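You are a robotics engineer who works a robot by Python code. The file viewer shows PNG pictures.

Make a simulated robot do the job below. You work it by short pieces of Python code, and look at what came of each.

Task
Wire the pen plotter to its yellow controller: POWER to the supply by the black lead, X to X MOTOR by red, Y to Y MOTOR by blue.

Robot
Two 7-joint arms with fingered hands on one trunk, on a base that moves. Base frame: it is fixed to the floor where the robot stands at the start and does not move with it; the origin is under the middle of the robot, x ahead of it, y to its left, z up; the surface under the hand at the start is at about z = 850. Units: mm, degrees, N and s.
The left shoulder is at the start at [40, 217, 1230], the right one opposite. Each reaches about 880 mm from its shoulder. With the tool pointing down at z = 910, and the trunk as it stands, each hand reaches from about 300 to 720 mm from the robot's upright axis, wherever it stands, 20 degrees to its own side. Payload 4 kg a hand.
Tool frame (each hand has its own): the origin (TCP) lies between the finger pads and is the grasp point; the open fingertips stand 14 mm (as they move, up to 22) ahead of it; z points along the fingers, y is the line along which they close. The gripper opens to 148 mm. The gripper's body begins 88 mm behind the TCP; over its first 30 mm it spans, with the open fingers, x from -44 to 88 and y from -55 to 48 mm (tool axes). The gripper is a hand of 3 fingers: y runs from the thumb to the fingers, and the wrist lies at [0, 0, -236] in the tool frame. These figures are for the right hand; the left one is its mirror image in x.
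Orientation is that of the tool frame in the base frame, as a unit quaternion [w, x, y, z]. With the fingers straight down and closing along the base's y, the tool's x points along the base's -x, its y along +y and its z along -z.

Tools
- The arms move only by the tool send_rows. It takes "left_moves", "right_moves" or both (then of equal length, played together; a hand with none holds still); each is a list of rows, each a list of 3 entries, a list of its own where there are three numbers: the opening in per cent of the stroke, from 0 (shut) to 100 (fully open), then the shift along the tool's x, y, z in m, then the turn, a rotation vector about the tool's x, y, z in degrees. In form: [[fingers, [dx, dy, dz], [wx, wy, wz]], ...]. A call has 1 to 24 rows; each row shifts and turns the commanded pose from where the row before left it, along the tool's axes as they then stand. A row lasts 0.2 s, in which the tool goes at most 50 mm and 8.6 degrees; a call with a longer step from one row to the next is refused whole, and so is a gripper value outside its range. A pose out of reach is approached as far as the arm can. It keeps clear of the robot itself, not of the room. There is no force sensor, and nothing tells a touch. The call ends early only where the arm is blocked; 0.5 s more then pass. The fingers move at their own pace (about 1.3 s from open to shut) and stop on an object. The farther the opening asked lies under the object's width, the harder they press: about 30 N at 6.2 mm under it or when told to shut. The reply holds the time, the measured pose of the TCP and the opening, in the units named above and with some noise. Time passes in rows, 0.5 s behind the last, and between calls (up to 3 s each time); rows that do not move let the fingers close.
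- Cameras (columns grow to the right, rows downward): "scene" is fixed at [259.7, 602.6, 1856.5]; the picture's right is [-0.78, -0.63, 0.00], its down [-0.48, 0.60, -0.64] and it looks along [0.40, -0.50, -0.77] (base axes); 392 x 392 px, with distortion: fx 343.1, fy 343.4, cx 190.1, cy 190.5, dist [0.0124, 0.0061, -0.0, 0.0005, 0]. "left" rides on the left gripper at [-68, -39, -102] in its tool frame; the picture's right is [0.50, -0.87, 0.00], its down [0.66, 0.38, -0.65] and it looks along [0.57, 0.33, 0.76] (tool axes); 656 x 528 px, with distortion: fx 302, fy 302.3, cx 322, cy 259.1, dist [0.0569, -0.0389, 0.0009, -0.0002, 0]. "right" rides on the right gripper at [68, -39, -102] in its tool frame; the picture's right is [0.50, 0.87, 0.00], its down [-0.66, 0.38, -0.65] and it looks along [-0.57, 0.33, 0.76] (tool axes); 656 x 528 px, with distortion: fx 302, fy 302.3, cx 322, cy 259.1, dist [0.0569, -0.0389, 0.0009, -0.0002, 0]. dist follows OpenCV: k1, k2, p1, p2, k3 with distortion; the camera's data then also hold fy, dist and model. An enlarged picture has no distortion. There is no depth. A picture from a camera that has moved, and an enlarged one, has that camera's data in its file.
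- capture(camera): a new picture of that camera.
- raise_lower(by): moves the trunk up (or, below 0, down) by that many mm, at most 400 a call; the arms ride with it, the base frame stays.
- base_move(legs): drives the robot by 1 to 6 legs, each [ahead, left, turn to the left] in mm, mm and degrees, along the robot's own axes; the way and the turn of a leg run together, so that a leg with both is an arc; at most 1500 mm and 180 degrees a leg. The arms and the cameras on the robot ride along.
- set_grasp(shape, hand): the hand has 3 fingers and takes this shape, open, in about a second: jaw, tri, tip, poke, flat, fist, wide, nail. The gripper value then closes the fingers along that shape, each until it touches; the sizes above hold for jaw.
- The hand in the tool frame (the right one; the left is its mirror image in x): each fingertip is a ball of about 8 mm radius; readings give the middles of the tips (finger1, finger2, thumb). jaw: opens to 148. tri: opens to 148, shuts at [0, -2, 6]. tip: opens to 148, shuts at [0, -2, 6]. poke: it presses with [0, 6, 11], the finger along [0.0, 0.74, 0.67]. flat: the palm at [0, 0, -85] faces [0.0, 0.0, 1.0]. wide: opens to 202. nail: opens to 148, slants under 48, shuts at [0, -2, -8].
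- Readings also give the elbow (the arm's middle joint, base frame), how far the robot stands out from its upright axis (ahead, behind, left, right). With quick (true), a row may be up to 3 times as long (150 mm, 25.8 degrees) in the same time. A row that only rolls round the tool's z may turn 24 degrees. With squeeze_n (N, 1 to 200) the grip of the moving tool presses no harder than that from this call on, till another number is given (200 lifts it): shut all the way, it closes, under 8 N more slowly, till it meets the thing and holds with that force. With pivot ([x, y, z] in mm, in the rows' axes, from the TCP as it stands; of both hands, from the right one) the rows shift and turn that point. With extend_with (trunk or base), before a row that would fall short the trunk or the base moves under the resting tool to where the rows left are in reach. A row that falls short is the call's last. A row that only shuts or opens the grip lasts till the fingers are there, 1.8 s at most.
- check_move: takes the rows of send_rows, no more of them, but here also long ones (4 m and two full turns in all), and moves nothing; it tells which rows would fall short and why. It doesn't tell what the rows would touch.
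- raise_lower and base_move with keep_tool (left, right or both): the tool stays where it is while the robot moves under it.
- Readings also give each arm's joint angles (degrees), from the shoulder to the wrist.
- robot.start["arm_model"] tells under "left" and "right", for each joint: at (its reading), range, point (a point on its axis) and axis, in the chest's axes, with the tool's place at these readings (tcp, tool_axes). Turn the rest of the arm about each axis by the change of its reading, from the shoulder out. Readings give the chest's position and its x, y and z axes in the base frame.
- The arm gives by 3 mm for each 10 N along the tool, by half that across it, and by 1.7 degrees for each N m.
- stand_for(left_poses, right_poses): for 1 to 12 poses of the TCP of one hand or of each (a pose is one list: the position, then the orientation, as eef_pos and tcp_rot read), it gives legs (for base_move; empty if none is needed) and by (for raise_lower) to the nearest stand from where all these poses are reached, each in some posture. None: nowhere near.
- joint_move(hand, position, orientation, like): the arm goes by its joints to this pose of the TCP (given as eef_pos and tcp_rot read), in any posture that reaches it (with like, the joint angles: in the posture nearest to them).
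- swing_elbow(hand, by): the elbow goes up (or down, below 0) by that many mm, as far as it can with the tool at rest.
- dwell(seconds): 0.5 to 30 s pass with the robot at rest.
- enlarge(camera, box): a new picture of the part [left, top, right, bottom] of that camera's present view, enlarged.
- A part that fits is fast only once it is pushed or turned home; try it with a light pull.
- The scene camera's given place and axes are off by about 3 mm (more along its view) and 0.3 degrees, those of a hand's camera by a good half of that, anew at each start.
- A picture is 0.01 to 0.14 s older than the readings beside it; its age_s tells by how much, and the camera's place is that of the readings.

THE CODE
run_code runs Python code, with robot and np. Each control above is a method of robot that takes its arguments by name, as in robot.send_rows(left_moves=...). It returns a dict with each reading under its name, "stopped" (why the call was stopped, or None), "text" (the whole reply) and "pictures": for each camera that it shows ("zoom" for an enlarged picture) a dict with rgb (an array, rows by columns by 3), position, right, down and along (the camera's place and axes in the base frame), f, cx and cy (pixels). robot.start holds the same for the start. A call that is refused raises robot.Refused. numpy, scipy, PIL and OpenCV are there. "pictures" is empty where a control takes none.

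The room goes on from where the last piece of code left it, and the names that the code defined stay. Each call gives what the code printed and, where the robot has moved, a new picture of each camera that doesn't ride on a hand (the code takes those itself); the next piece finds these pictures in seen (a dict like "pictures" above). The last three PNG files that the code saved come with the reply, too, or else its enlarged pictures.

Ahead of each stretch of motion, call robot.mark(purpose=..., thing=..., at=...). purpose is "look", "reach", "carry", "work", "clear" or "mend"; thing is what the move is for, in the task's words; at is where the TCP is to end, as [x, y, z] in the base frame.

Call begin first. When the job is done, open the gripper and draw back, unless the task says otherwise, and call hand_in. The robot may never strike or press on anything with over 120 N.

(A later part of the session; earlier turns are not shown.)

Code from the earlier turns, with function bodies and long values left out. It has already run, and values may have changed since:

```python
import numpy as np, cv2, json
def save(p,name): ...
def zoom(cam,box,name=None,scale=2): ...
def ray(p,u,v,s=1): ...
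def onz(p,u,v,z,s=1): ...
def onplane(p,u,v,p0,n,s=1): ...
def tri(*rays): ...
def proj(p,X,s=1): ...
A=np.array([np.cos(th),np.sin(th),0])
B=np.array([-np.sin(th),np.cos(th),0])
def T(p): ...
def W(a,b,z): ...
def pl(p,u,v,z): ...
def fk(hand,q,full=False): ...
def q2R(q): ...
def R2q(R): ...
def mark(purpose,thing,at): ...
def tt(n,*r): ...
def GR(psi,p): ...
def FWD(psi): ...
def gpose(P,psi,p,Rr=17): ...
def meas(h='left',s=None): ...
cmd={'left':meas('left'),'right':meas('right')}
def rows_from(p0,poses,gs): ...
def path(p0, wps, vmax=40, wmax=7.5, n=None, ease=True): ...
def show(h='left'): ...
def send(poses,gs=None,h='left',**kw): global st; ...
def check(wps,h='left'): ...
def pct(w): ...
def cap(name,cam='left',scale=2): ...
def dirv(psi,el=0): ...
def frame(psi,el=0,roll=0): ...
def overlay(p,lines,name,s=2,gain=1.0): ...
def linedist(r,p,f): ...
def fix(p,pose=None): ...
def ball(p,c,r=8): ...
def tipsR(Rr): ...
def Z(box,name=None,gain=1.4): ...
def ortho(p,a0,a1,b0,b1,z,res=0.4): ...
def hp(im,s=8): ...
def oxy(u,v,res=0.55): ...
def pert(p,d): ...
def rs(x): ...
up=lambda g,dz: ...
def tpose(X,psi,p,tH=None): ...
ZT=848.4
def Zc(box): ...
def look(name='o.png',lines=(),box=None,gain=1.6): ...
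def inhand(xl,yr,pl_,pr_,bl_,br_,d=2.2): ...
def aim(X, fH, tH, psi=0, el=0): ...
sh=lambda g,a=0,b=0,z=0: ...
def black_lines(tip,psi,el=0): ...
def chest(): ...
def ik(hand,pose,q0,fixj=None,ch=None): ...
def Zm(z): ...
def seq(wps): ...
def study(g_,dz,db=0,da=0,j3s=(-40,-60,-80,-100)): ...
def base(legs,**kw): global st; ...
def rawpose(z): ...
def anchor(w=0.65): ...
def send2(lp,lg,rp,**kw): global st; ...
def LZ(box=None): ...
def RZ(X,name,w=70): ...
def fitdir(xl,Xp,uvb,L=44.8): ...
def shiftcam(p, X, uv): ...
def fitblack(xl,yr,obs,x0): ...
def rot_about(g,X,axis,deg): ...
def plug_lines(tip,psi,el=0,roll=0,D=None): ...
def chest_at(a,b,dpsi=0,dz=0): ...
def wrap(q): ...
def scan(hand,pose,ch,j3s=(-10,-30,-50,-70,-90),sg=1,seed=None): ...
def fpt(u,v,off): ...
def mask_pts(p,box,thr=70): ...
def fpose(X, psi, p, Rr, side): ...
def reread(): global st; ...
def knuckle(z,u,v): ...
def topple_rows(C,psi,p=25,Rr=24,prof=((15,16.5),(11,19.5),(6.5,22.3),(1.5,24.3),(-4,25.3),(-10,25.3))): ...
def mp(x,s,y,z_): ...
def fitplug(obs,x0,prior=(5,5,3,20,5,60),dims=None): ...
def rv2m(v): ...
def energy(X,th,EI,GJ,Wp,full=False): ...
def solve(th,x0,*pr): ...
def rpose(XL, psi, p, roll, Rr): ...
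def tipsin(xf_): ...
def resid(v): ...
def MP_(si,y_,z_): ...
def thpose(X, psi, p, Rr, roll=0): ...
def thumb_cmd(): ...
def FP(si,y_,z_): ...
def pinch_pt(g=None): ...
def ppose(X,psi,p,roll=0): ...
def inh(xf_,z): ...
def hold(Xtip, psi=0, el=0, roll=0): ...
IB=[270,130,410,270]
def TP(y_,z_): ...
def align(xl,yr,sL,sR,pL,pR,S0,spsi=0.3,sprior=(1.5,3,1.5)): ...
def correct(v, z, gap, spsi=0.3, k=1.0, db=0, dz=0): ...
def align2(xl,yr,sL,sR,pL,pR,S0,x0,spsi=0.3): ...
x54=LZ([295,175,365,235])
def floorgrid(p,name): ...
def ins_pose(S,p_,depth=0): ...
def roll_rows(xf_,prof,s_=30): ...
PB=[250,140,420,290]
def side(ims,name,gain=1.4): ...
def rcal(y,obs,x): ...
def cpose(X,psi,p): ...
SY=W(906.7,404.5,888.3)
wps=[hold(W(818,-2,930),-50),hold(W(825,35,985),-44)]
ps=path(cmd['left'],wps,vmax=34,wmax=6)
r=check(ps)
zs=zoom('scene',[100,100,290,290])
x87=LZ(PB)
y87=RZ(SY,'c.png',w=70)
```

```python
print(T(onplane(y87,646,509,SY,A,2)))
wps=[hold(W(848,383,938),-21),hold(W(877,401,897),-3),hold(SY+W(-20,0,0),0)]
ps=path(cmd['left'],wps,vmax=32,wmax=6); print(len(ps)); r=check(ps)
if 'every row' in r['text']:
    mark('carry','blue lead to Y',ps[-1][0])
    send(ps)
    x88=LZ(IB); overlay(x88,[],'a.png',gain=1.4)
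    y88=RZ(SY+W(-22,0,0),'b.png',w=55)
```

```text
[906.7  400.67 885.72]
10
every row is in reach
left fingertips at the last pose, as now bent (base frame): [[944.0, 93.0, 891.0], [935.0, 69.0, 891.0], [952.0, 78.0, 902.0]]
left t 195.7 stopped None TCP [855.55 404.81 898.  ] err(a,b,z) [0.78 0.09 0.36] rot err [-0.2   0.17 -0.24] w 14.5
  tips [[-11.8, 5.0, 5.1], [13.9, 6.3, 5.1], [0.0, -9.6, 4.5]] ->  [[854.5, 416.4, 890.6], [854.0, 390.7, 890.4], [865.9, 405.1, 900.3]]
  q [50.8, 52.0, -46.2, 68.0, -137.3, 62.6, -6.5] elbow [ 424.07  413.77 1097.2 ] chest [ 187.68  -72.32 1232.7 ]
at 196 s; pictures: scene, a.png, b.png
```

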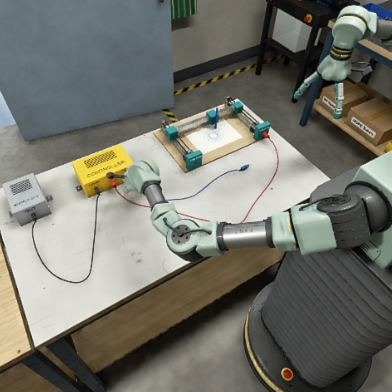

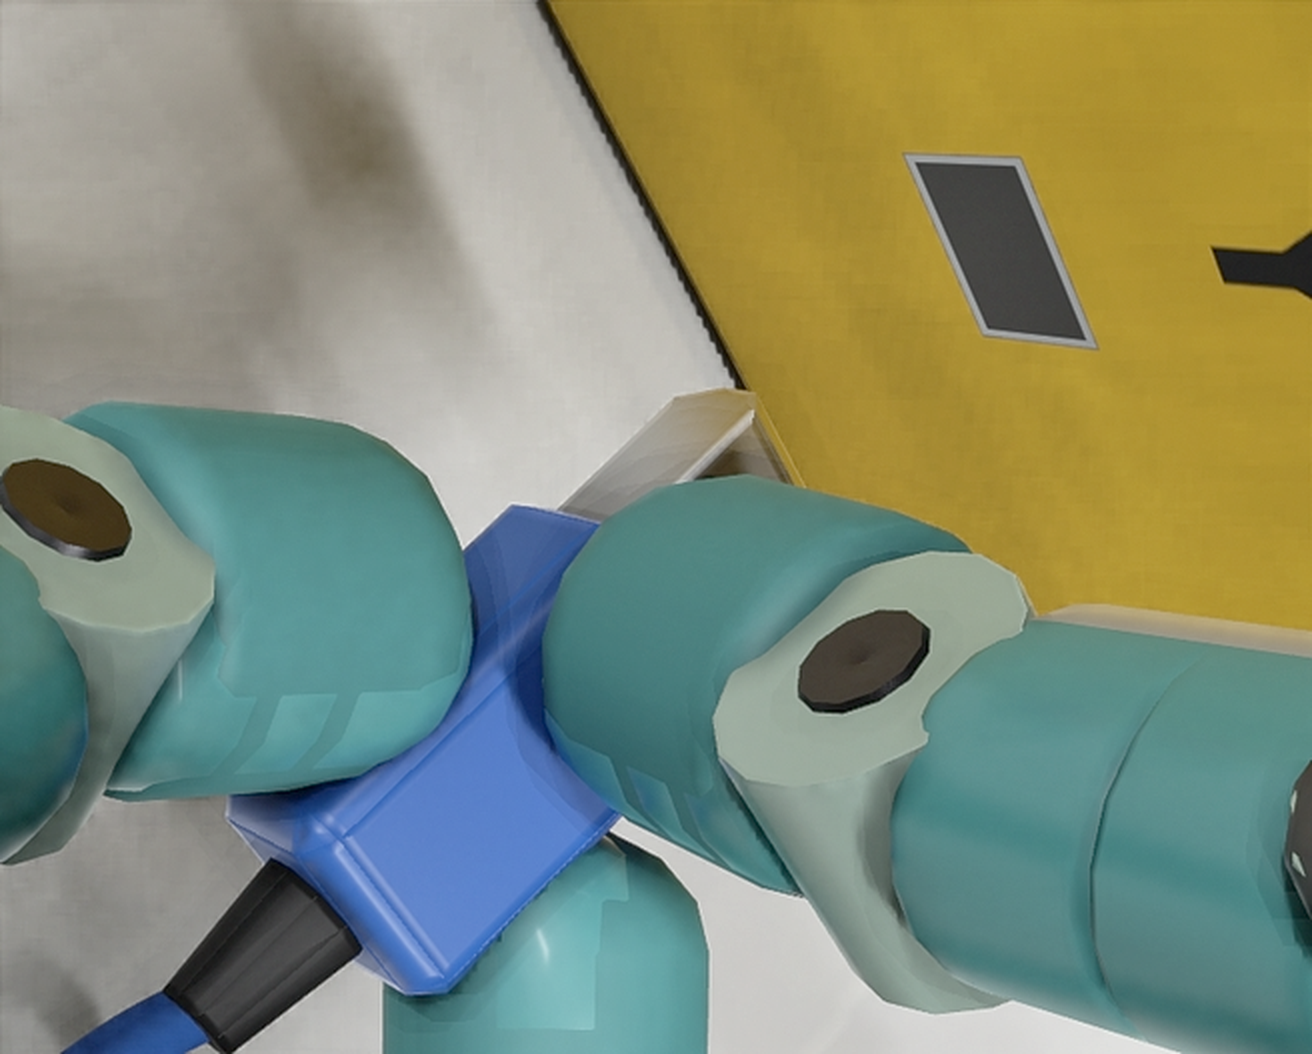

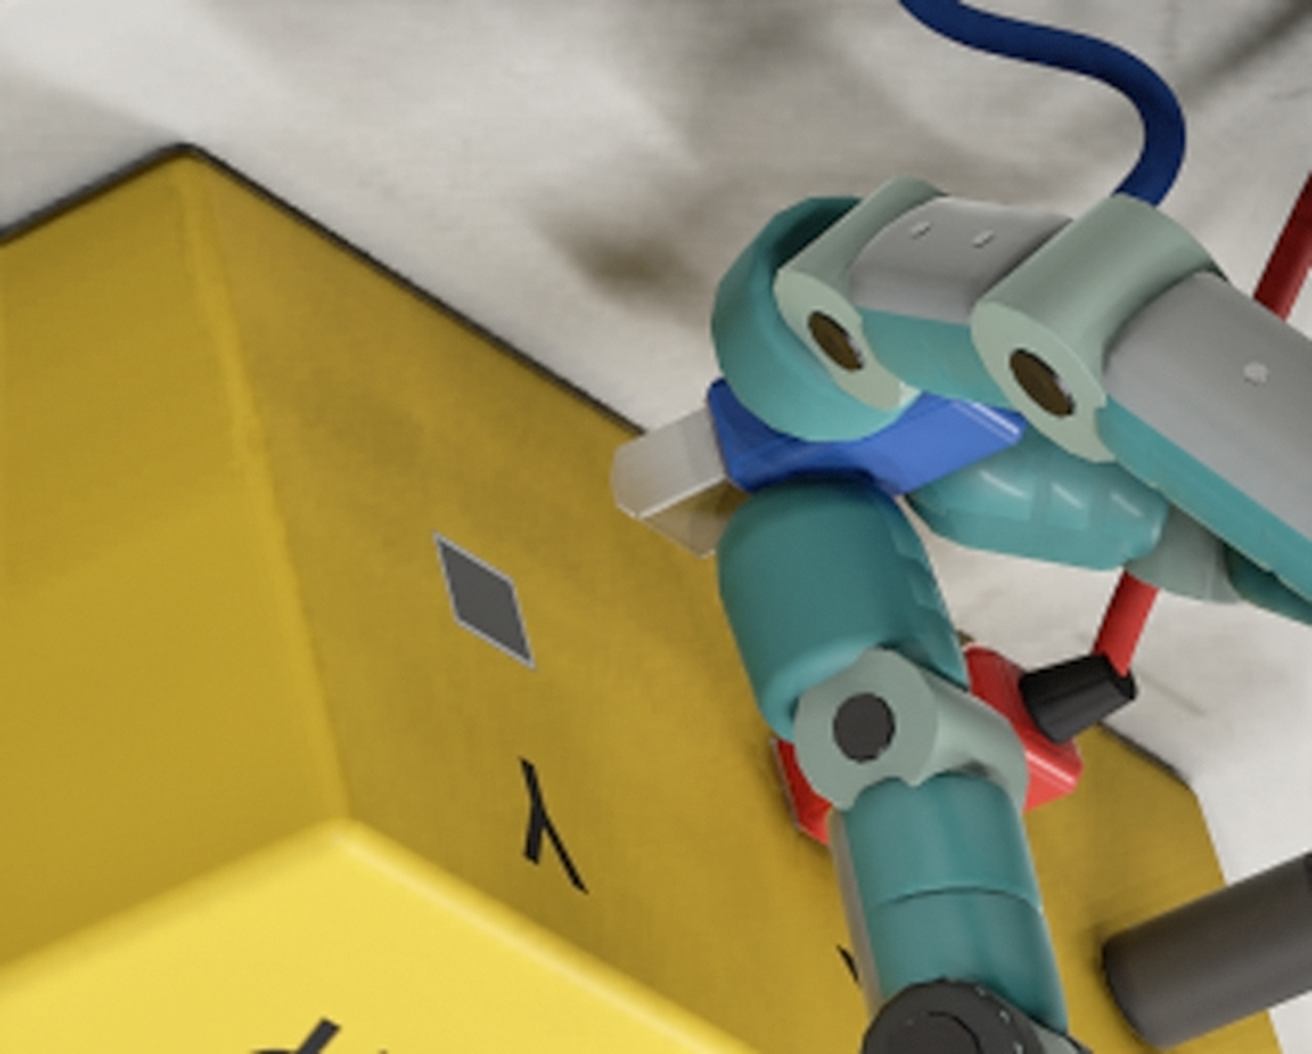

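```python
sL=[((903,153),(1,-1)),((1021,156),(1,1)),((1100,350),(-1,1)),((982,336),(-1,-1))]
sR=[((432,532),(-1,-1)),((512,579),(1,-1)),((535,668),(1,1)),((454,619),(-1,1))]
pL=[((752,411),FP(0,1,1)),((675,396),FP(0,1,-1)),((723,389),TP(1,-1)),((756,392),TP(1,1)),((558,510),FP(1,1,-1)),((194,1024),FP(2,0,0)),((450,977),(38,-5.7,6.1)),((342,836),(38,5.7,6.1))]
pR=[((637,517),FP(0,-1,1)),((703,556),FP(0,1,1)),((728,478),FP(1,-1,1)),((620,447),FP(0,-1,-1)),((707,408),FP(1,-1,-1)),((616,502),TP(-1,1))]
v=align(x88,y88,sL,sR,pL,pR,SY,sprior=(3,4,2.5))
tipsin(v[:6]); _=inh(v[:6],x88)
print('box edge',T(onz(x88,537,0,ZT,2)),T(onz(x88,738,385,ZT,2)))
```

```text
plug [886.5 403.9 887.1   0.4   0.1   0. ] socket [907.1 404.4 888.2] tip - socket [-20.61  -0.54  -1.05] rms 0.95
  res [-1, -1, 1, 1, 0, 0, 2, -1, 1, 5, 1, 6, -2, -7, 0, -4, -2, 5, -5, 4, -1, -7, 5, -1, 0, -7, -1, -4, 1, 4, 2, 4, 0, 0, 0, 2, -1, -3, -1, 2, 0, -1, -2, 5]
L plug frame: back 31.9 left 12.8 up 3.6 | level: x 12.8 h 42.2 (axis h 38.7)
R plug frame: back 32.6 left -12.9 up 3.4 | level: x -12.9 h 42.0 (axis h 38.7)
T plug frame: back 20.6 left 1.3 up 13.2 | level: x 1.3 h 51.9 (axis h 38.7)
in hand: tip [  0.9 -18.1  27.5] f [ 0.01 -0.79  0.61] l [-1.   -0.02 -0.01] rel pitch 37.6
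box edge [908.05 422.87 848.4 ] [908.16 388.06 848.4 ]
at 196 s; pictures: none, as the robot has not moved
```

```python
tH,MH=inh(v[:6],x88)
g1=correct(v,x88,2.0,k=0.7)
mark('work','blue lead to Y',g1[0]+15*A)
send([(g1[0]-8*A,g1[1]),(g1[0]-2*A,g1[1]),g1])
x89=LZ(IB); overlay(x89,[],'a.png',gain=1.4)
y89=RZ(SY+W(-15,0,0),'b.png',w=55)
```

```text
in hand: tip [  0.9 -18.1  27.5] f [ 0.01 -0.79  0.61] l [-1.   -0.02 -0.01] rel pitch 37.6
left t 196.7 stopped None TCP [873.29 406.18 899.  ] err(a,b,z) [-0.11  0.87  0.26] rot err [-0.3   0.04 -0.28] w 14.5
  tips [[-12.6, 6.8, 4.5], [13.9, 6.3, 5.1], [0.0, -9.6, 4.5]] ->  [[870.4, 418.5, 891.0], [871.7, 392.1, 891.5], [883.6, 406.4, 901.3]]
  q [53.6, 49.1, -46.8, 62.1, -136.4, 62.3, -10.0] elbow [ 445.47  402.42 1094.8 ] chest [ 187.94  -72.43 1232.7 ]
at 197 s; pictures: scene, a.png, b.png
```

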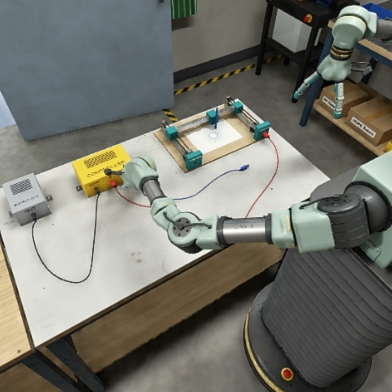

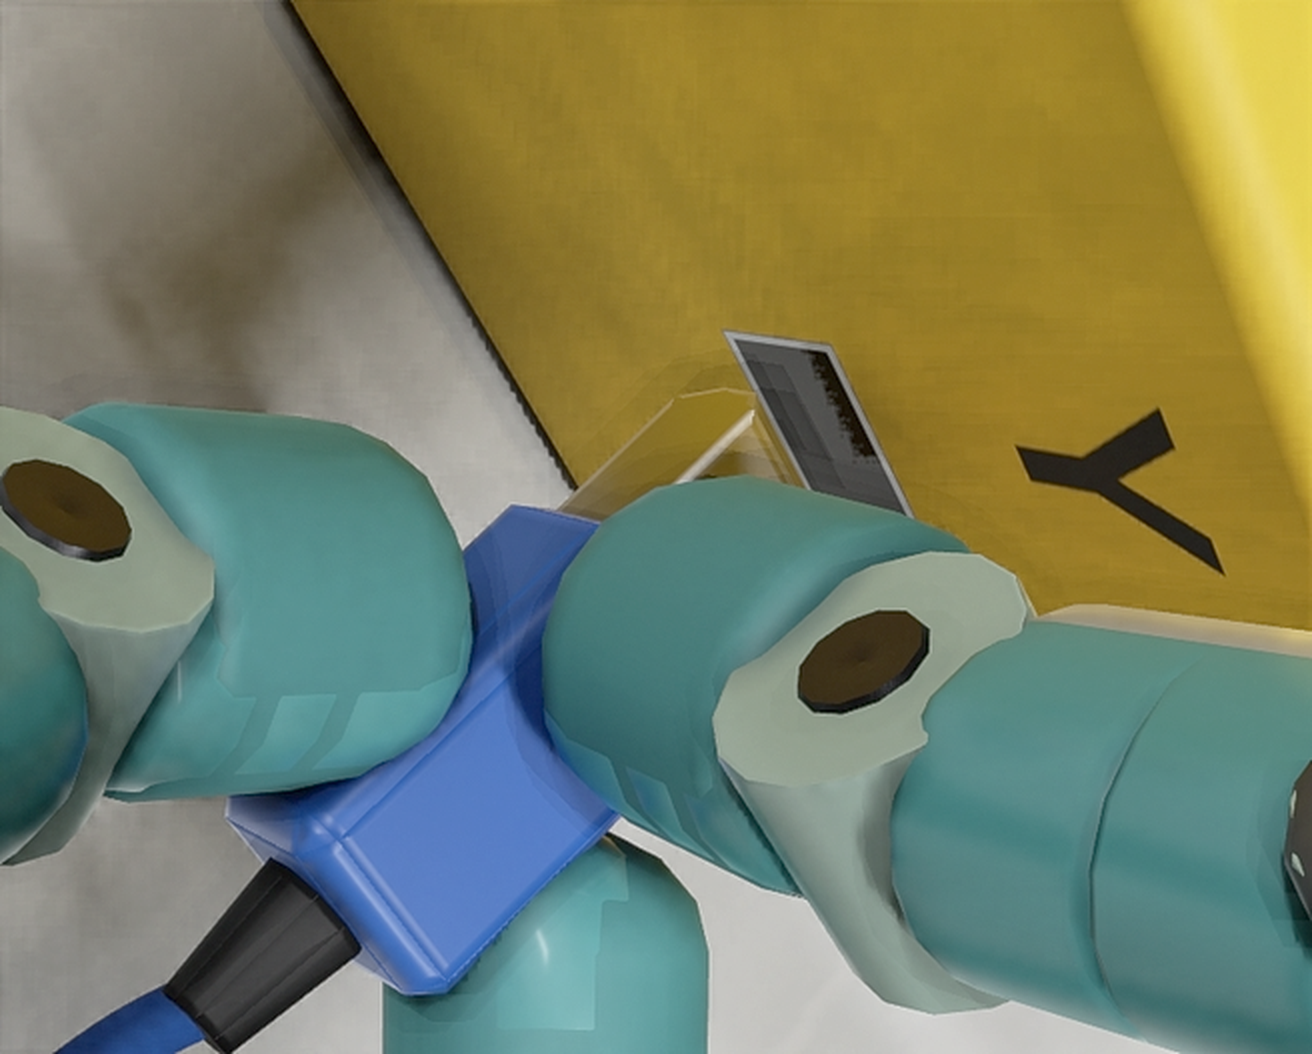

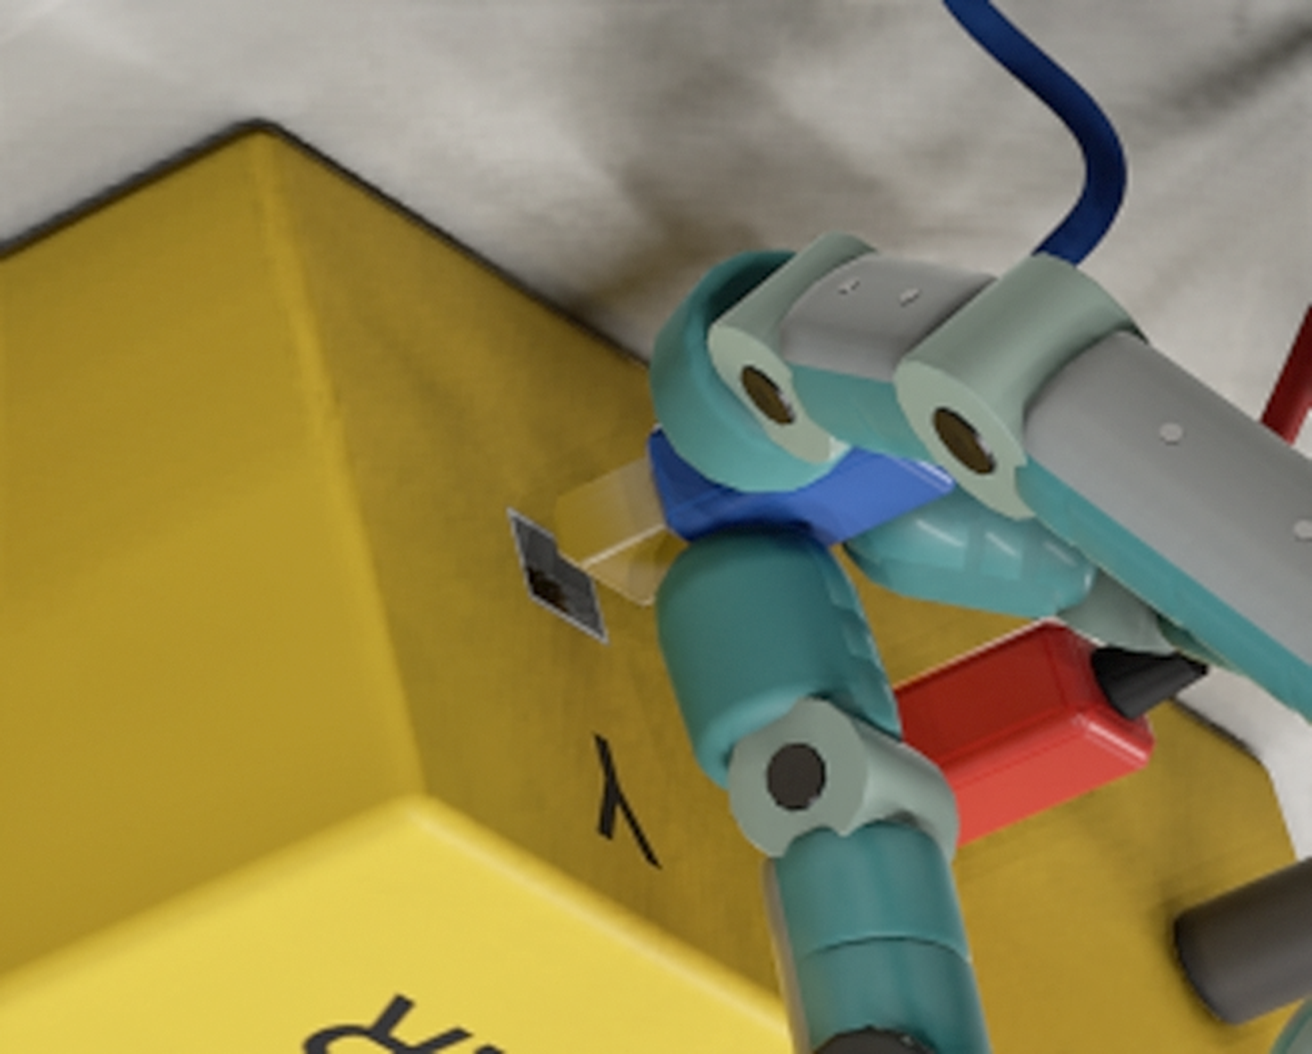

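```python
sL=[((722,330),(1,-1)),((832,343),(1,1))]
sR=[((506,507),(-1,-1)),((608,644),(1,1)),((527,595),(-1,1))]
pR=[((581,567),FP(0,-1,1)),((645,604),FP(0,1,1)),((669,527),FP(1,-1,1)),((648,458),FP(1,-1,-1)),((559,552),TP(-1,1))]
v=align(x89,y89,sL,sR,pL,pR,W(*v[6:9]))
```

```text
plug [904.1 405.1 888.2   0.6   0.5  -0.5] socket [907.8 404.7 888.4] tip - socket [-3.65  0.39 -0.2 ] rms 0.92
  res [0, -2, 1, 2, 1, 4, 2, 5, -2, -7, 0, -4, -2, 6, -4, 4, -1, -7, 4, -1, -2, -6, 1, 2, 2, 3, -1, -1, 1, 1, -2, -2, 0, -1, -1, 4]
at 197 s; pictures: none, as the robot has not moved
```

```python
g0=cmd['left']
send([sh(g0,3.1,-0.25,0.2)])
x90=LZ(IB); overlay(x90,[],'a.png',gain=1.4)
y90=RZ(SY+W(-15,0,0),'b.png',w=55)
```

```text
left t 197.7 stopped None TCP [877.32 404.8  898.2 ] err(a,b,z) [ 0.82 -0.26 -0.74] rot err [-0.22  0.16 -0.32] w 14.5
  tips [[-12.6, 6.8, 4.5], [13.9, 6.3, 5.1], [0.0, -9.6, 4.5]] ->  [[874.5, 417.2, 890.2], [875.7, 390.7, 890.6], [887.7, 405.0, 900.5]]
  q [54.3, 48.5, -46.9, 61.0, -136.3, 62.2, -10.5] elbow [ 448.64  398.48 1100.3 ] chest [ 187.94  -72.43 1232.7 ]
at 198 s; pictures: scene, a.png, b.png
```

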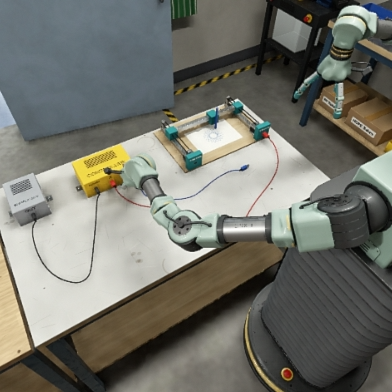

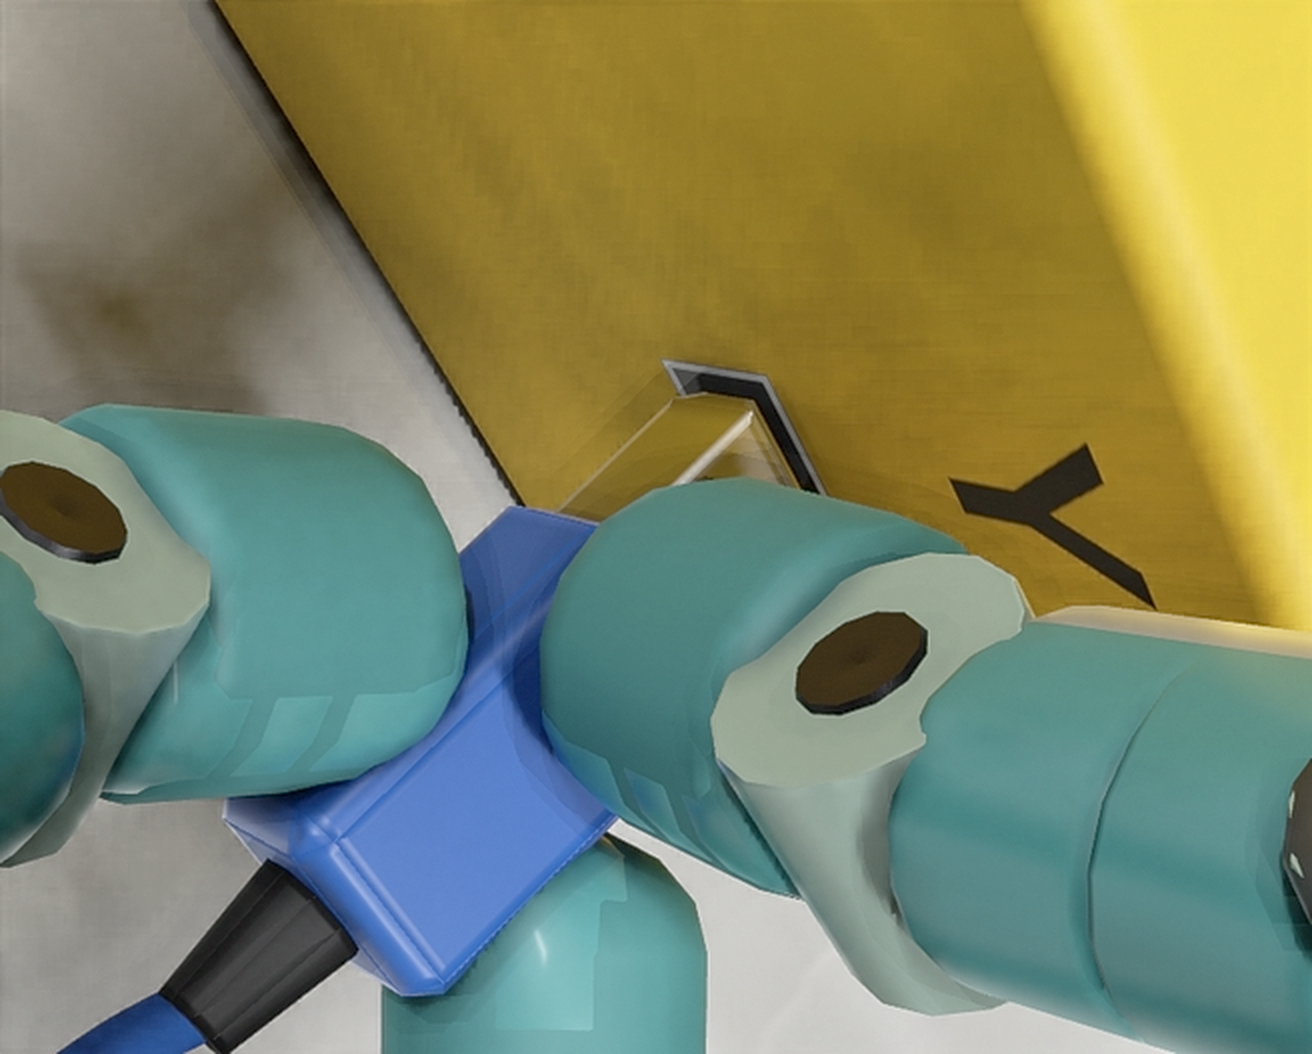

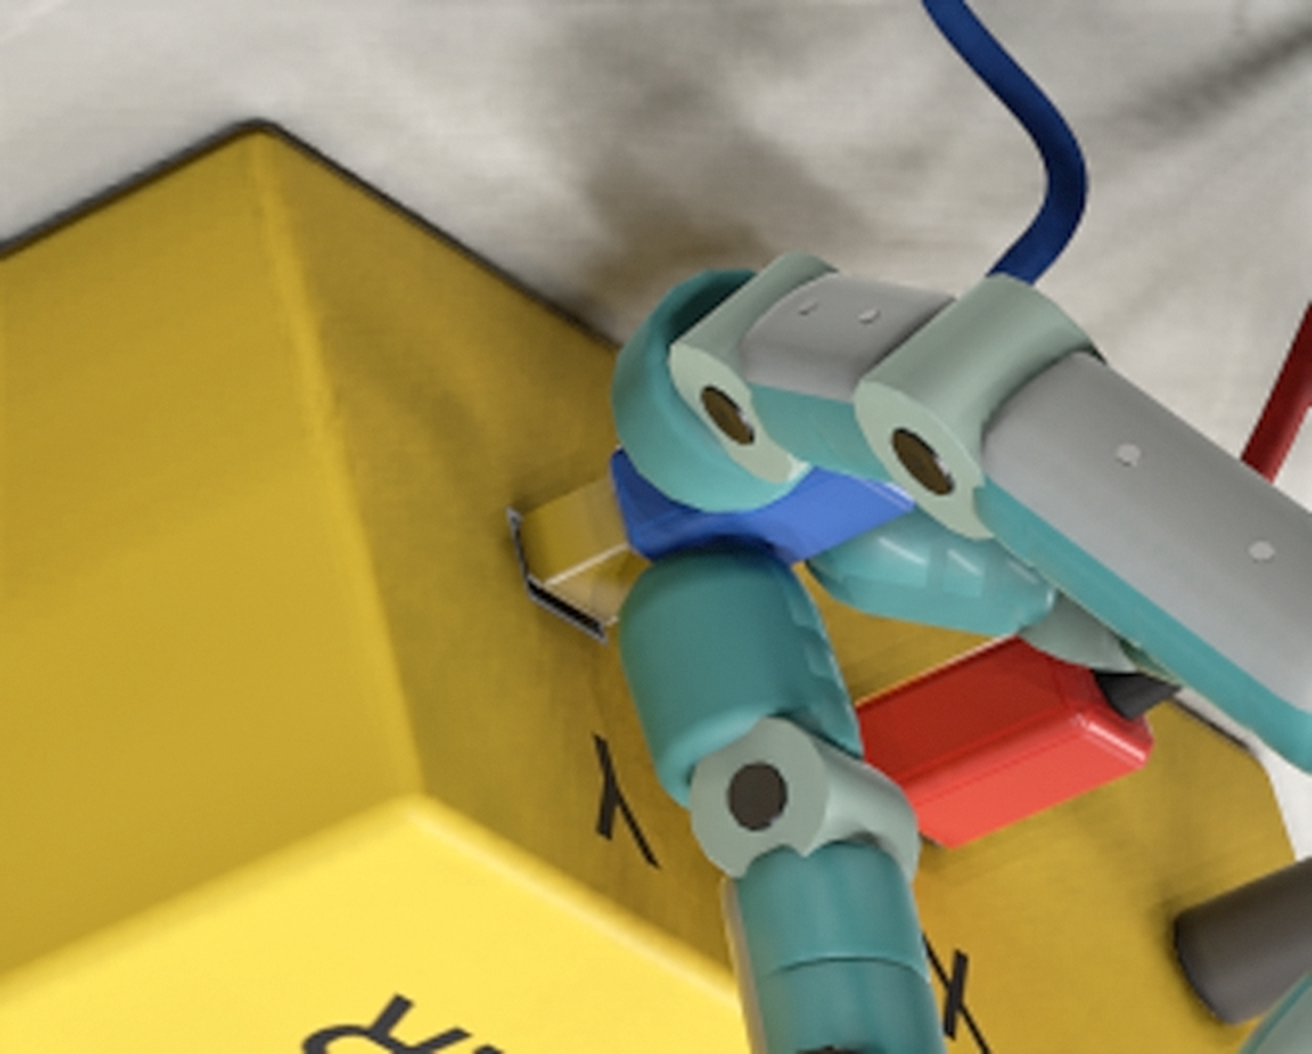

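```python
sL=[((662,360),(1,-1)),((767,375),(1,1))]
pL=[((750,413),FP(0,1,1)),((673,398),FP(0,1,-1)),((708,393),TP(1,-1)),((753,399),TP(1,1)),((556,512),FP(1,1,-1)),((190,1026),FP(2,0,0)),((446,979),(38,-5.7,6.1)),((338,838),(38,5.7,6.1))]
pL=[q for q in pL if q[1] not in (TP(1,-1),TP(1,1))]
pR=[((545,585),FP(0,-1,1)),((609,624),FP(0,1,1)),((631,546),FP(1,-1,1)),((611,477),FP(1,-1,-1))]
v=align(x90,y90,sL,sR,pL,pR,W(*v[6:9]))
xz=LZ([325,165,375,205]); overlay(xz,[],'a.png',gain=1.4)
```

```text
plug [907.6 404.3 888.1   1.1   1.1  -0.5] socket [906.9 404.6 887.4] tip - socket [ 0.65 -0.29  0.64] rms 0.78
  res [-2, -2, 2, 1, 0, 1, 2, 1, -3, 3, -3, 4, 0, -8, 3, 0, -2, -6, 1, 2, 2, 3, -1, 2, 2, 1, -1, -2, -1, 0]
at 198 s; pictures: a.png
```

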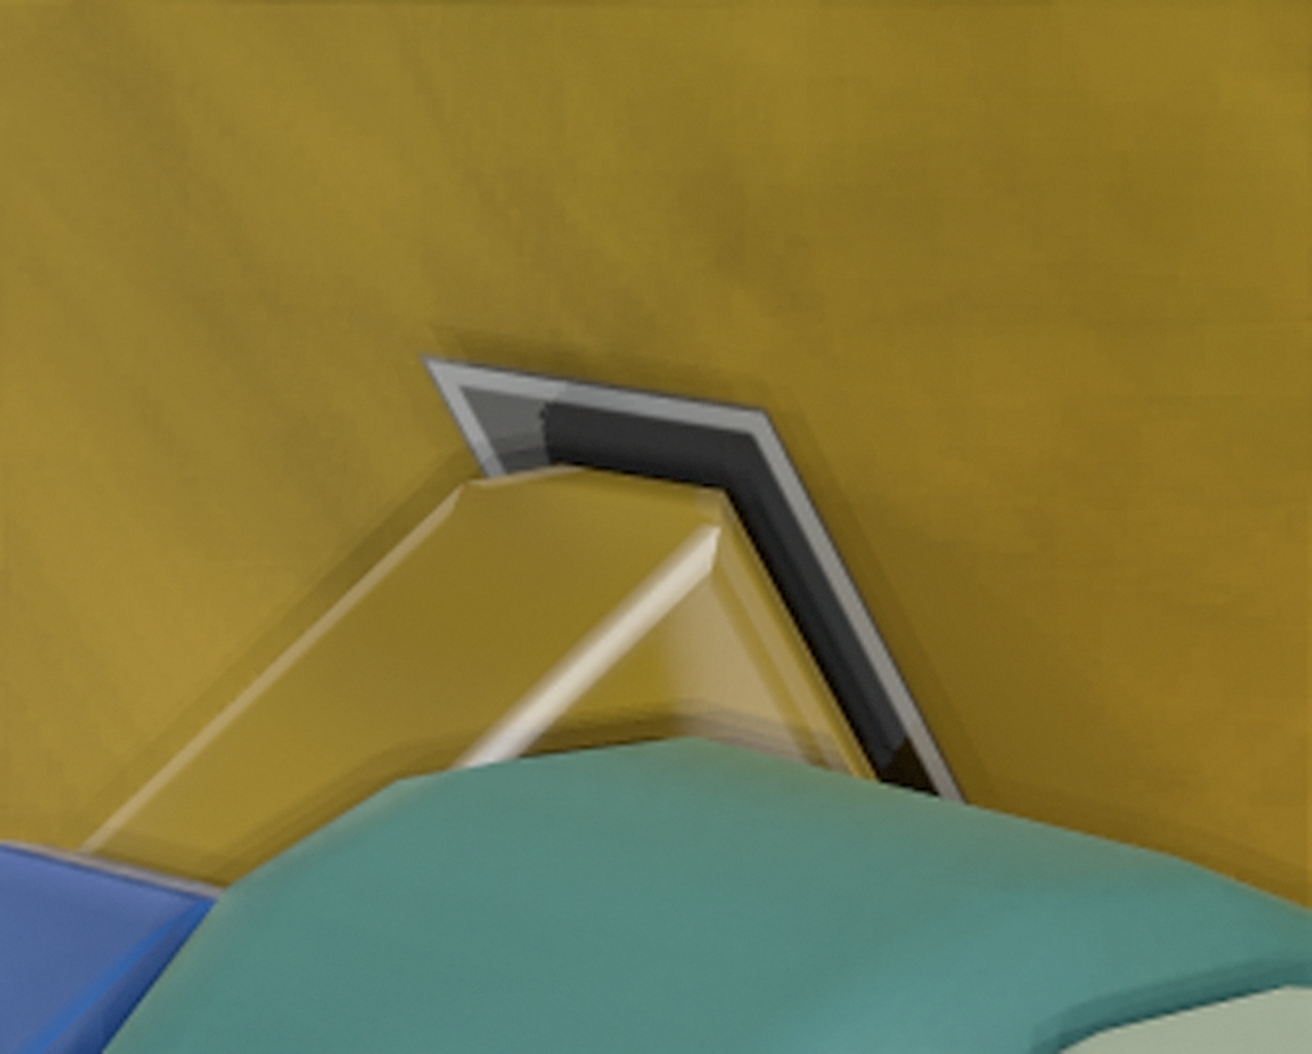

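```python
g0=cmd['left']
send([sh(g0,2.2,0.2,-0.4),sh(g0,4.8,0.3,-0.5),sh(g0,7.0,0.3,-0.5)],squeeze_n=18)
x91=LZ(IB); overlay(x91,[],'a.png',gain=1.4)
y91=RZ(SY+W(-15,0,0),'b.png',w=55)
```

```text
left t 198.6 stopped None TCP [881.22 404.65 898.6 ] err(a,b,z) [-2.28 -0.71  0.16] rot err [-0.21  0.24 -0.15] w 14.5
  tips [[-12.6, 6.8, 4.5], [14.2, 6.4, 6.2], [-0.2, -9.1, 3.6]] ->  [[878.3, 417.0, 890.6], [880.2, 390.2, 890.1], [890.6, 405.1, 901.3]]
  q [55.2, 47.4, -47.1, 58.7, -136.0, 62.0, -11.7] elbow [ 452.75  394.03 1098.1 ] chest [ 186.33  -73.56 1231.7 ]
at 199 s; pictures: scene, a.png, b.png
```

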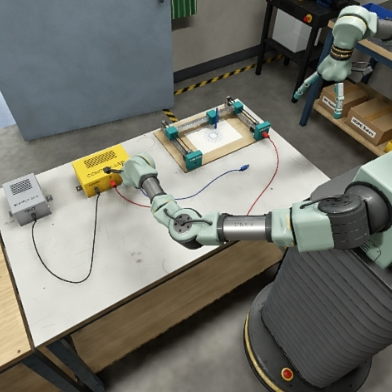

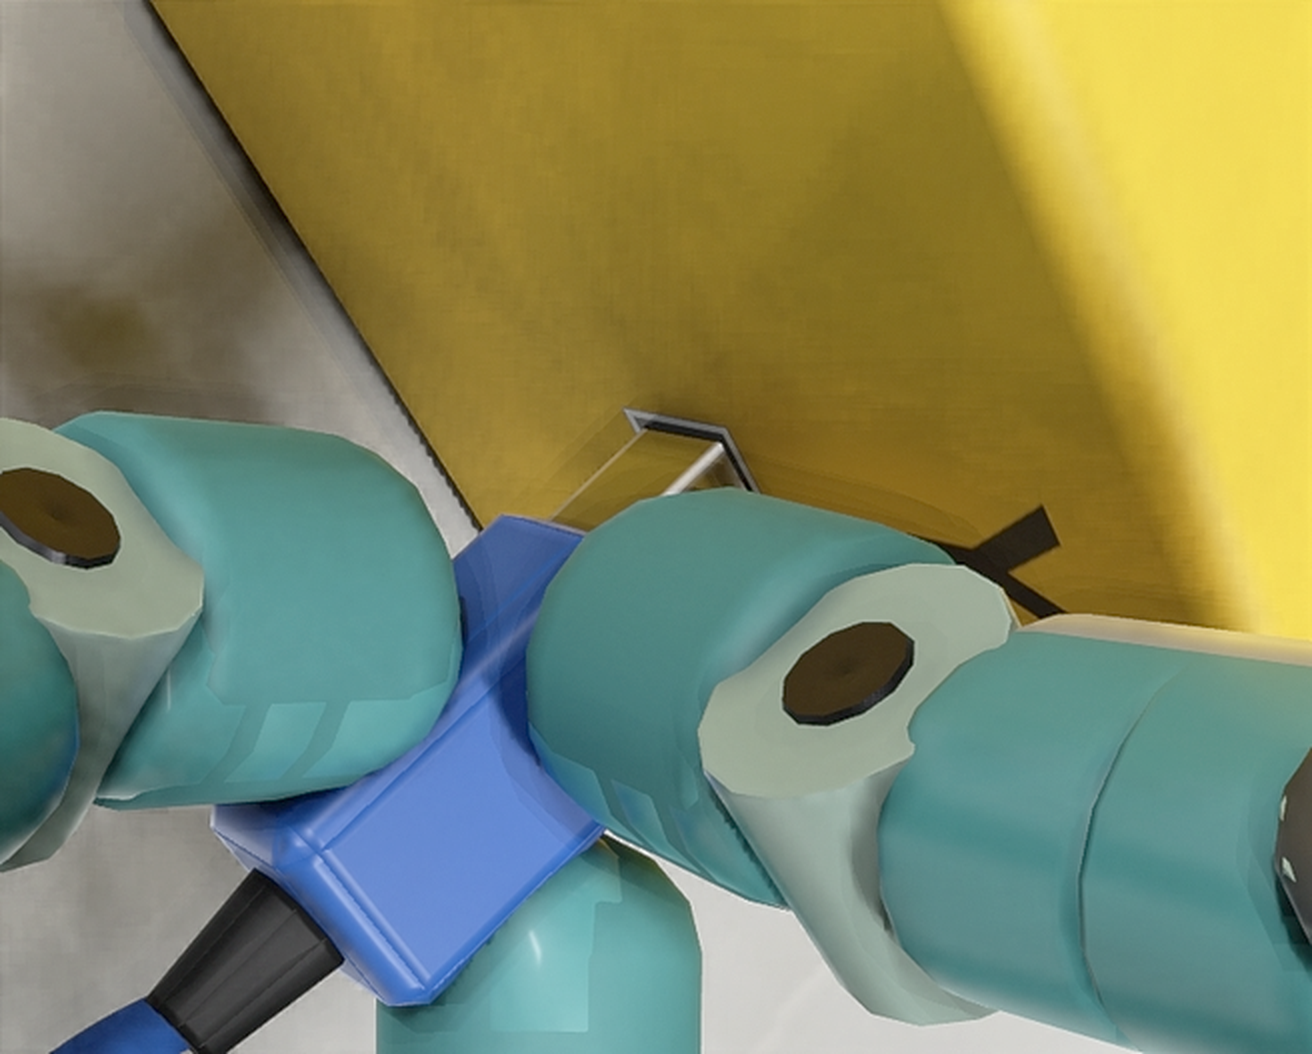

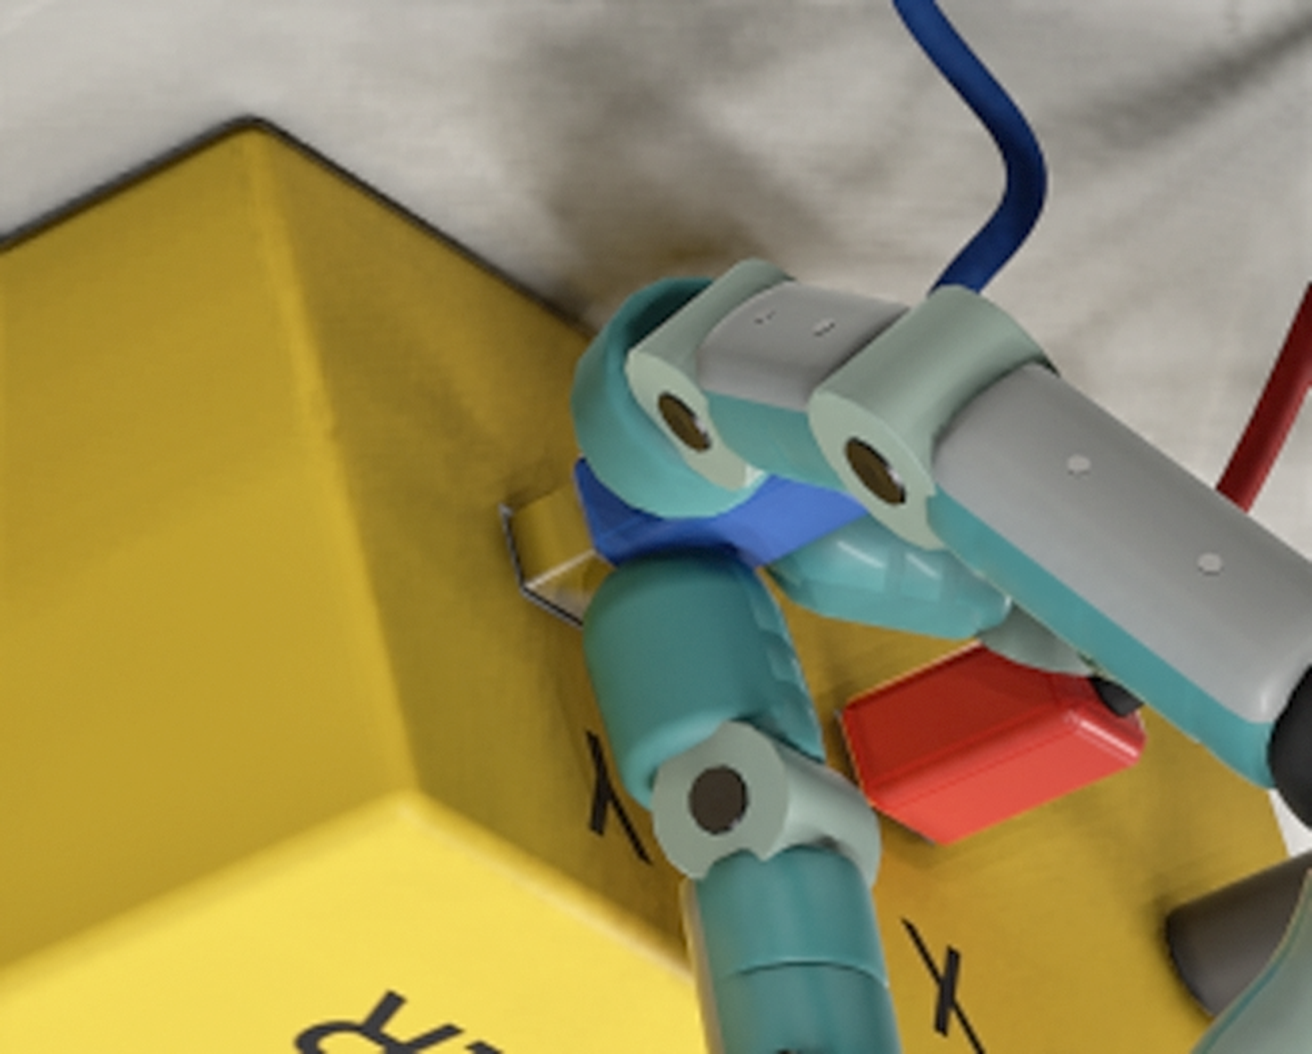

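```python
g0=cmd['left']; Xp=g0[0]+g0[1]@np.array([0,7.5,5.])
ps=[sh(rot_about(g0,Xp,B,-dp),da,0.2,dz) for dp,da,dz in [(3,1.3,0.9),(8,2.8,2.2),(13,4.5,3.6),(17,6.5,4.7),(17,9,5.0)]]
r=check(ps)
send(ps,squeeze_n=22)
x92=LZ(IB); overlay(x92,[],'a.png',gain=1.4)
y92=RZ(SY+W(-15,0,0),'b.png',w=55)
```

```text
every row is in reach
left fingertips at the last pose, as now bent (base frame): [[979.0, 81.0, 897.0], [970.0, 57.0, 897.0], [982.0, 68.0, 911.0]]
left t 200.3 stopped None TCP [884.27 406.21 901.  ] err(a,b,z) [-5.61  0.65 -2.91] rot err [ 0.05  0.71 -0.12] w 13.3
  tips [[-12.1, 7.2, 4.7], [12.2, 7.2, 4.3], [-0.1, -1.7, -0.6]] ->  [[883.7, 418.1, 892.1], [883.7, 393.8, 892.9], [884.8, 406.4, 902.7]]
  q [41.9, 49.4, -37.6, 67.9, -139.0, 41.3, -0.4] elbow [ 411.95  407.34 1061.  ] chest [ 184.97  -72.79 1231.7 ]
at 200 s; pictures: scene, a.png, b.png
```

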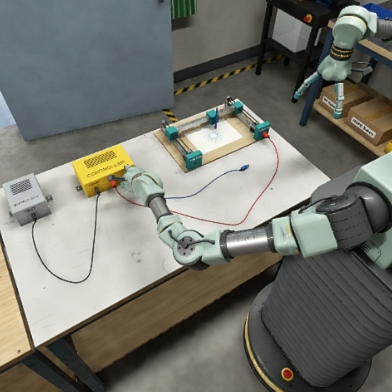

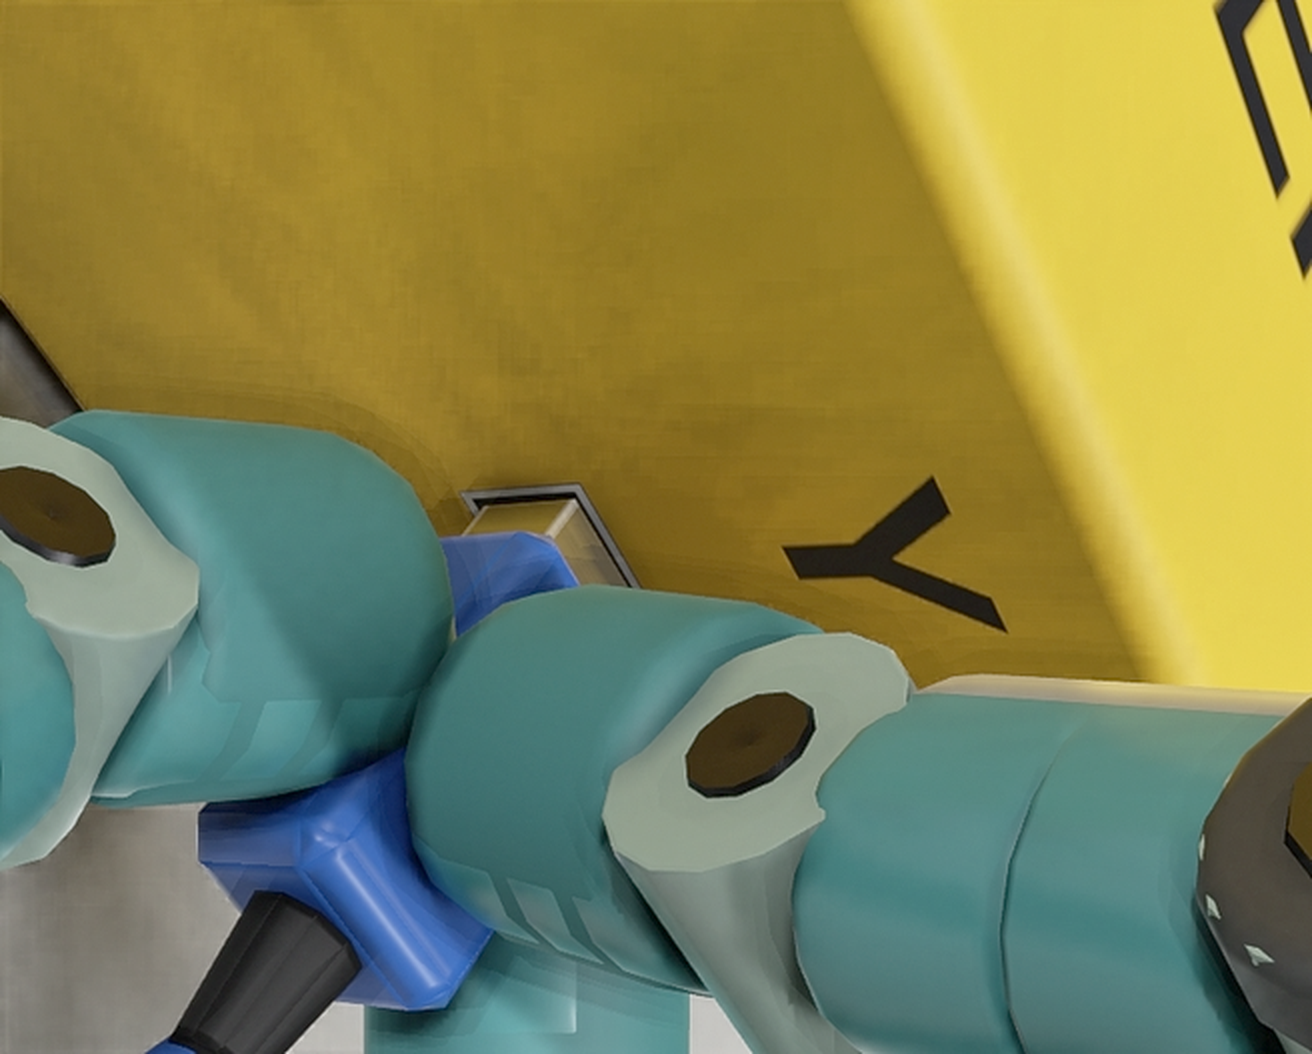

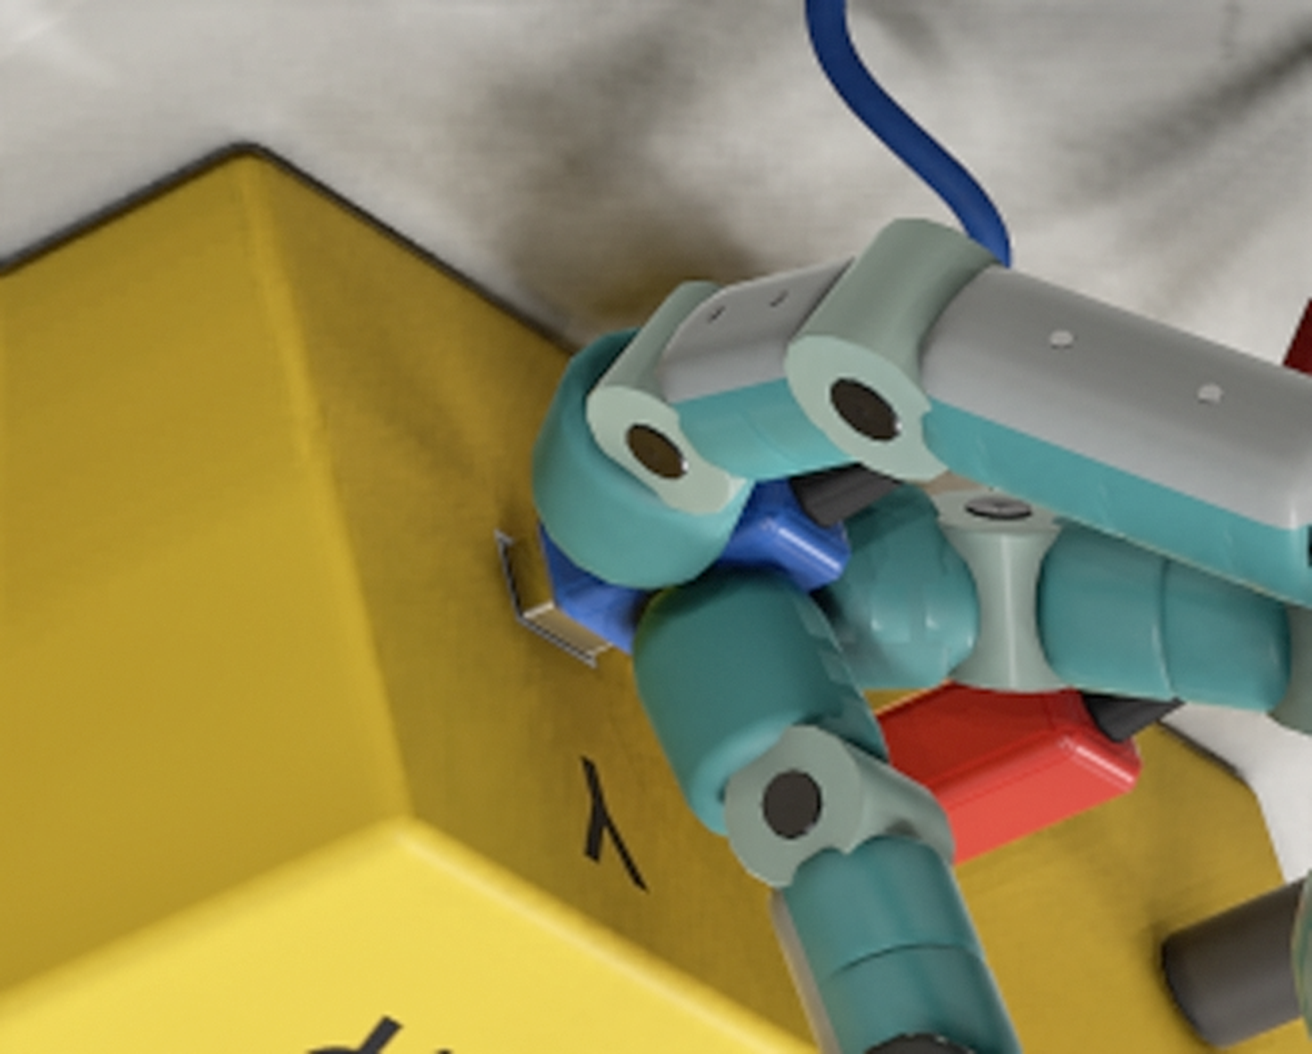

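```python
g0=cmd['left']
send([sh(g0,1.8,0,0),sh(g0,4,0,0),sh(g0,6.0,0,0)])
x93=LZ([295,175,365,235]); side([x93,x54],'a.png')
y93=RZ(SY+W(-15,0,0),'b.png',w=55)
```

```text
left t 201.6 stopped None TCP [888.29 406.85 901.  ] err(a,b,z) [-7.58  1.29 -2.91] rot err [ 0.11  0.79 -0.09] w 12.6
  tips [[-12.1, 7.2, 4.7], [13.0, 8.2, 4.5], [0.6, -2.1, 1.0]] ->  [[887.7, 418.7, 892.1], [887.3, 393.6, 892.0], [890.3, 406.3, 902.1]]
  q [42.9, 48.7, -37.9, 66.2, -138.2, 41.1, -1.6] elbow [ 416.89  402.67 1060.1 ] chest [ 184.76  -73.08 1231.7 ]
at 202 s; pictures: scene, a.png, b.png
```

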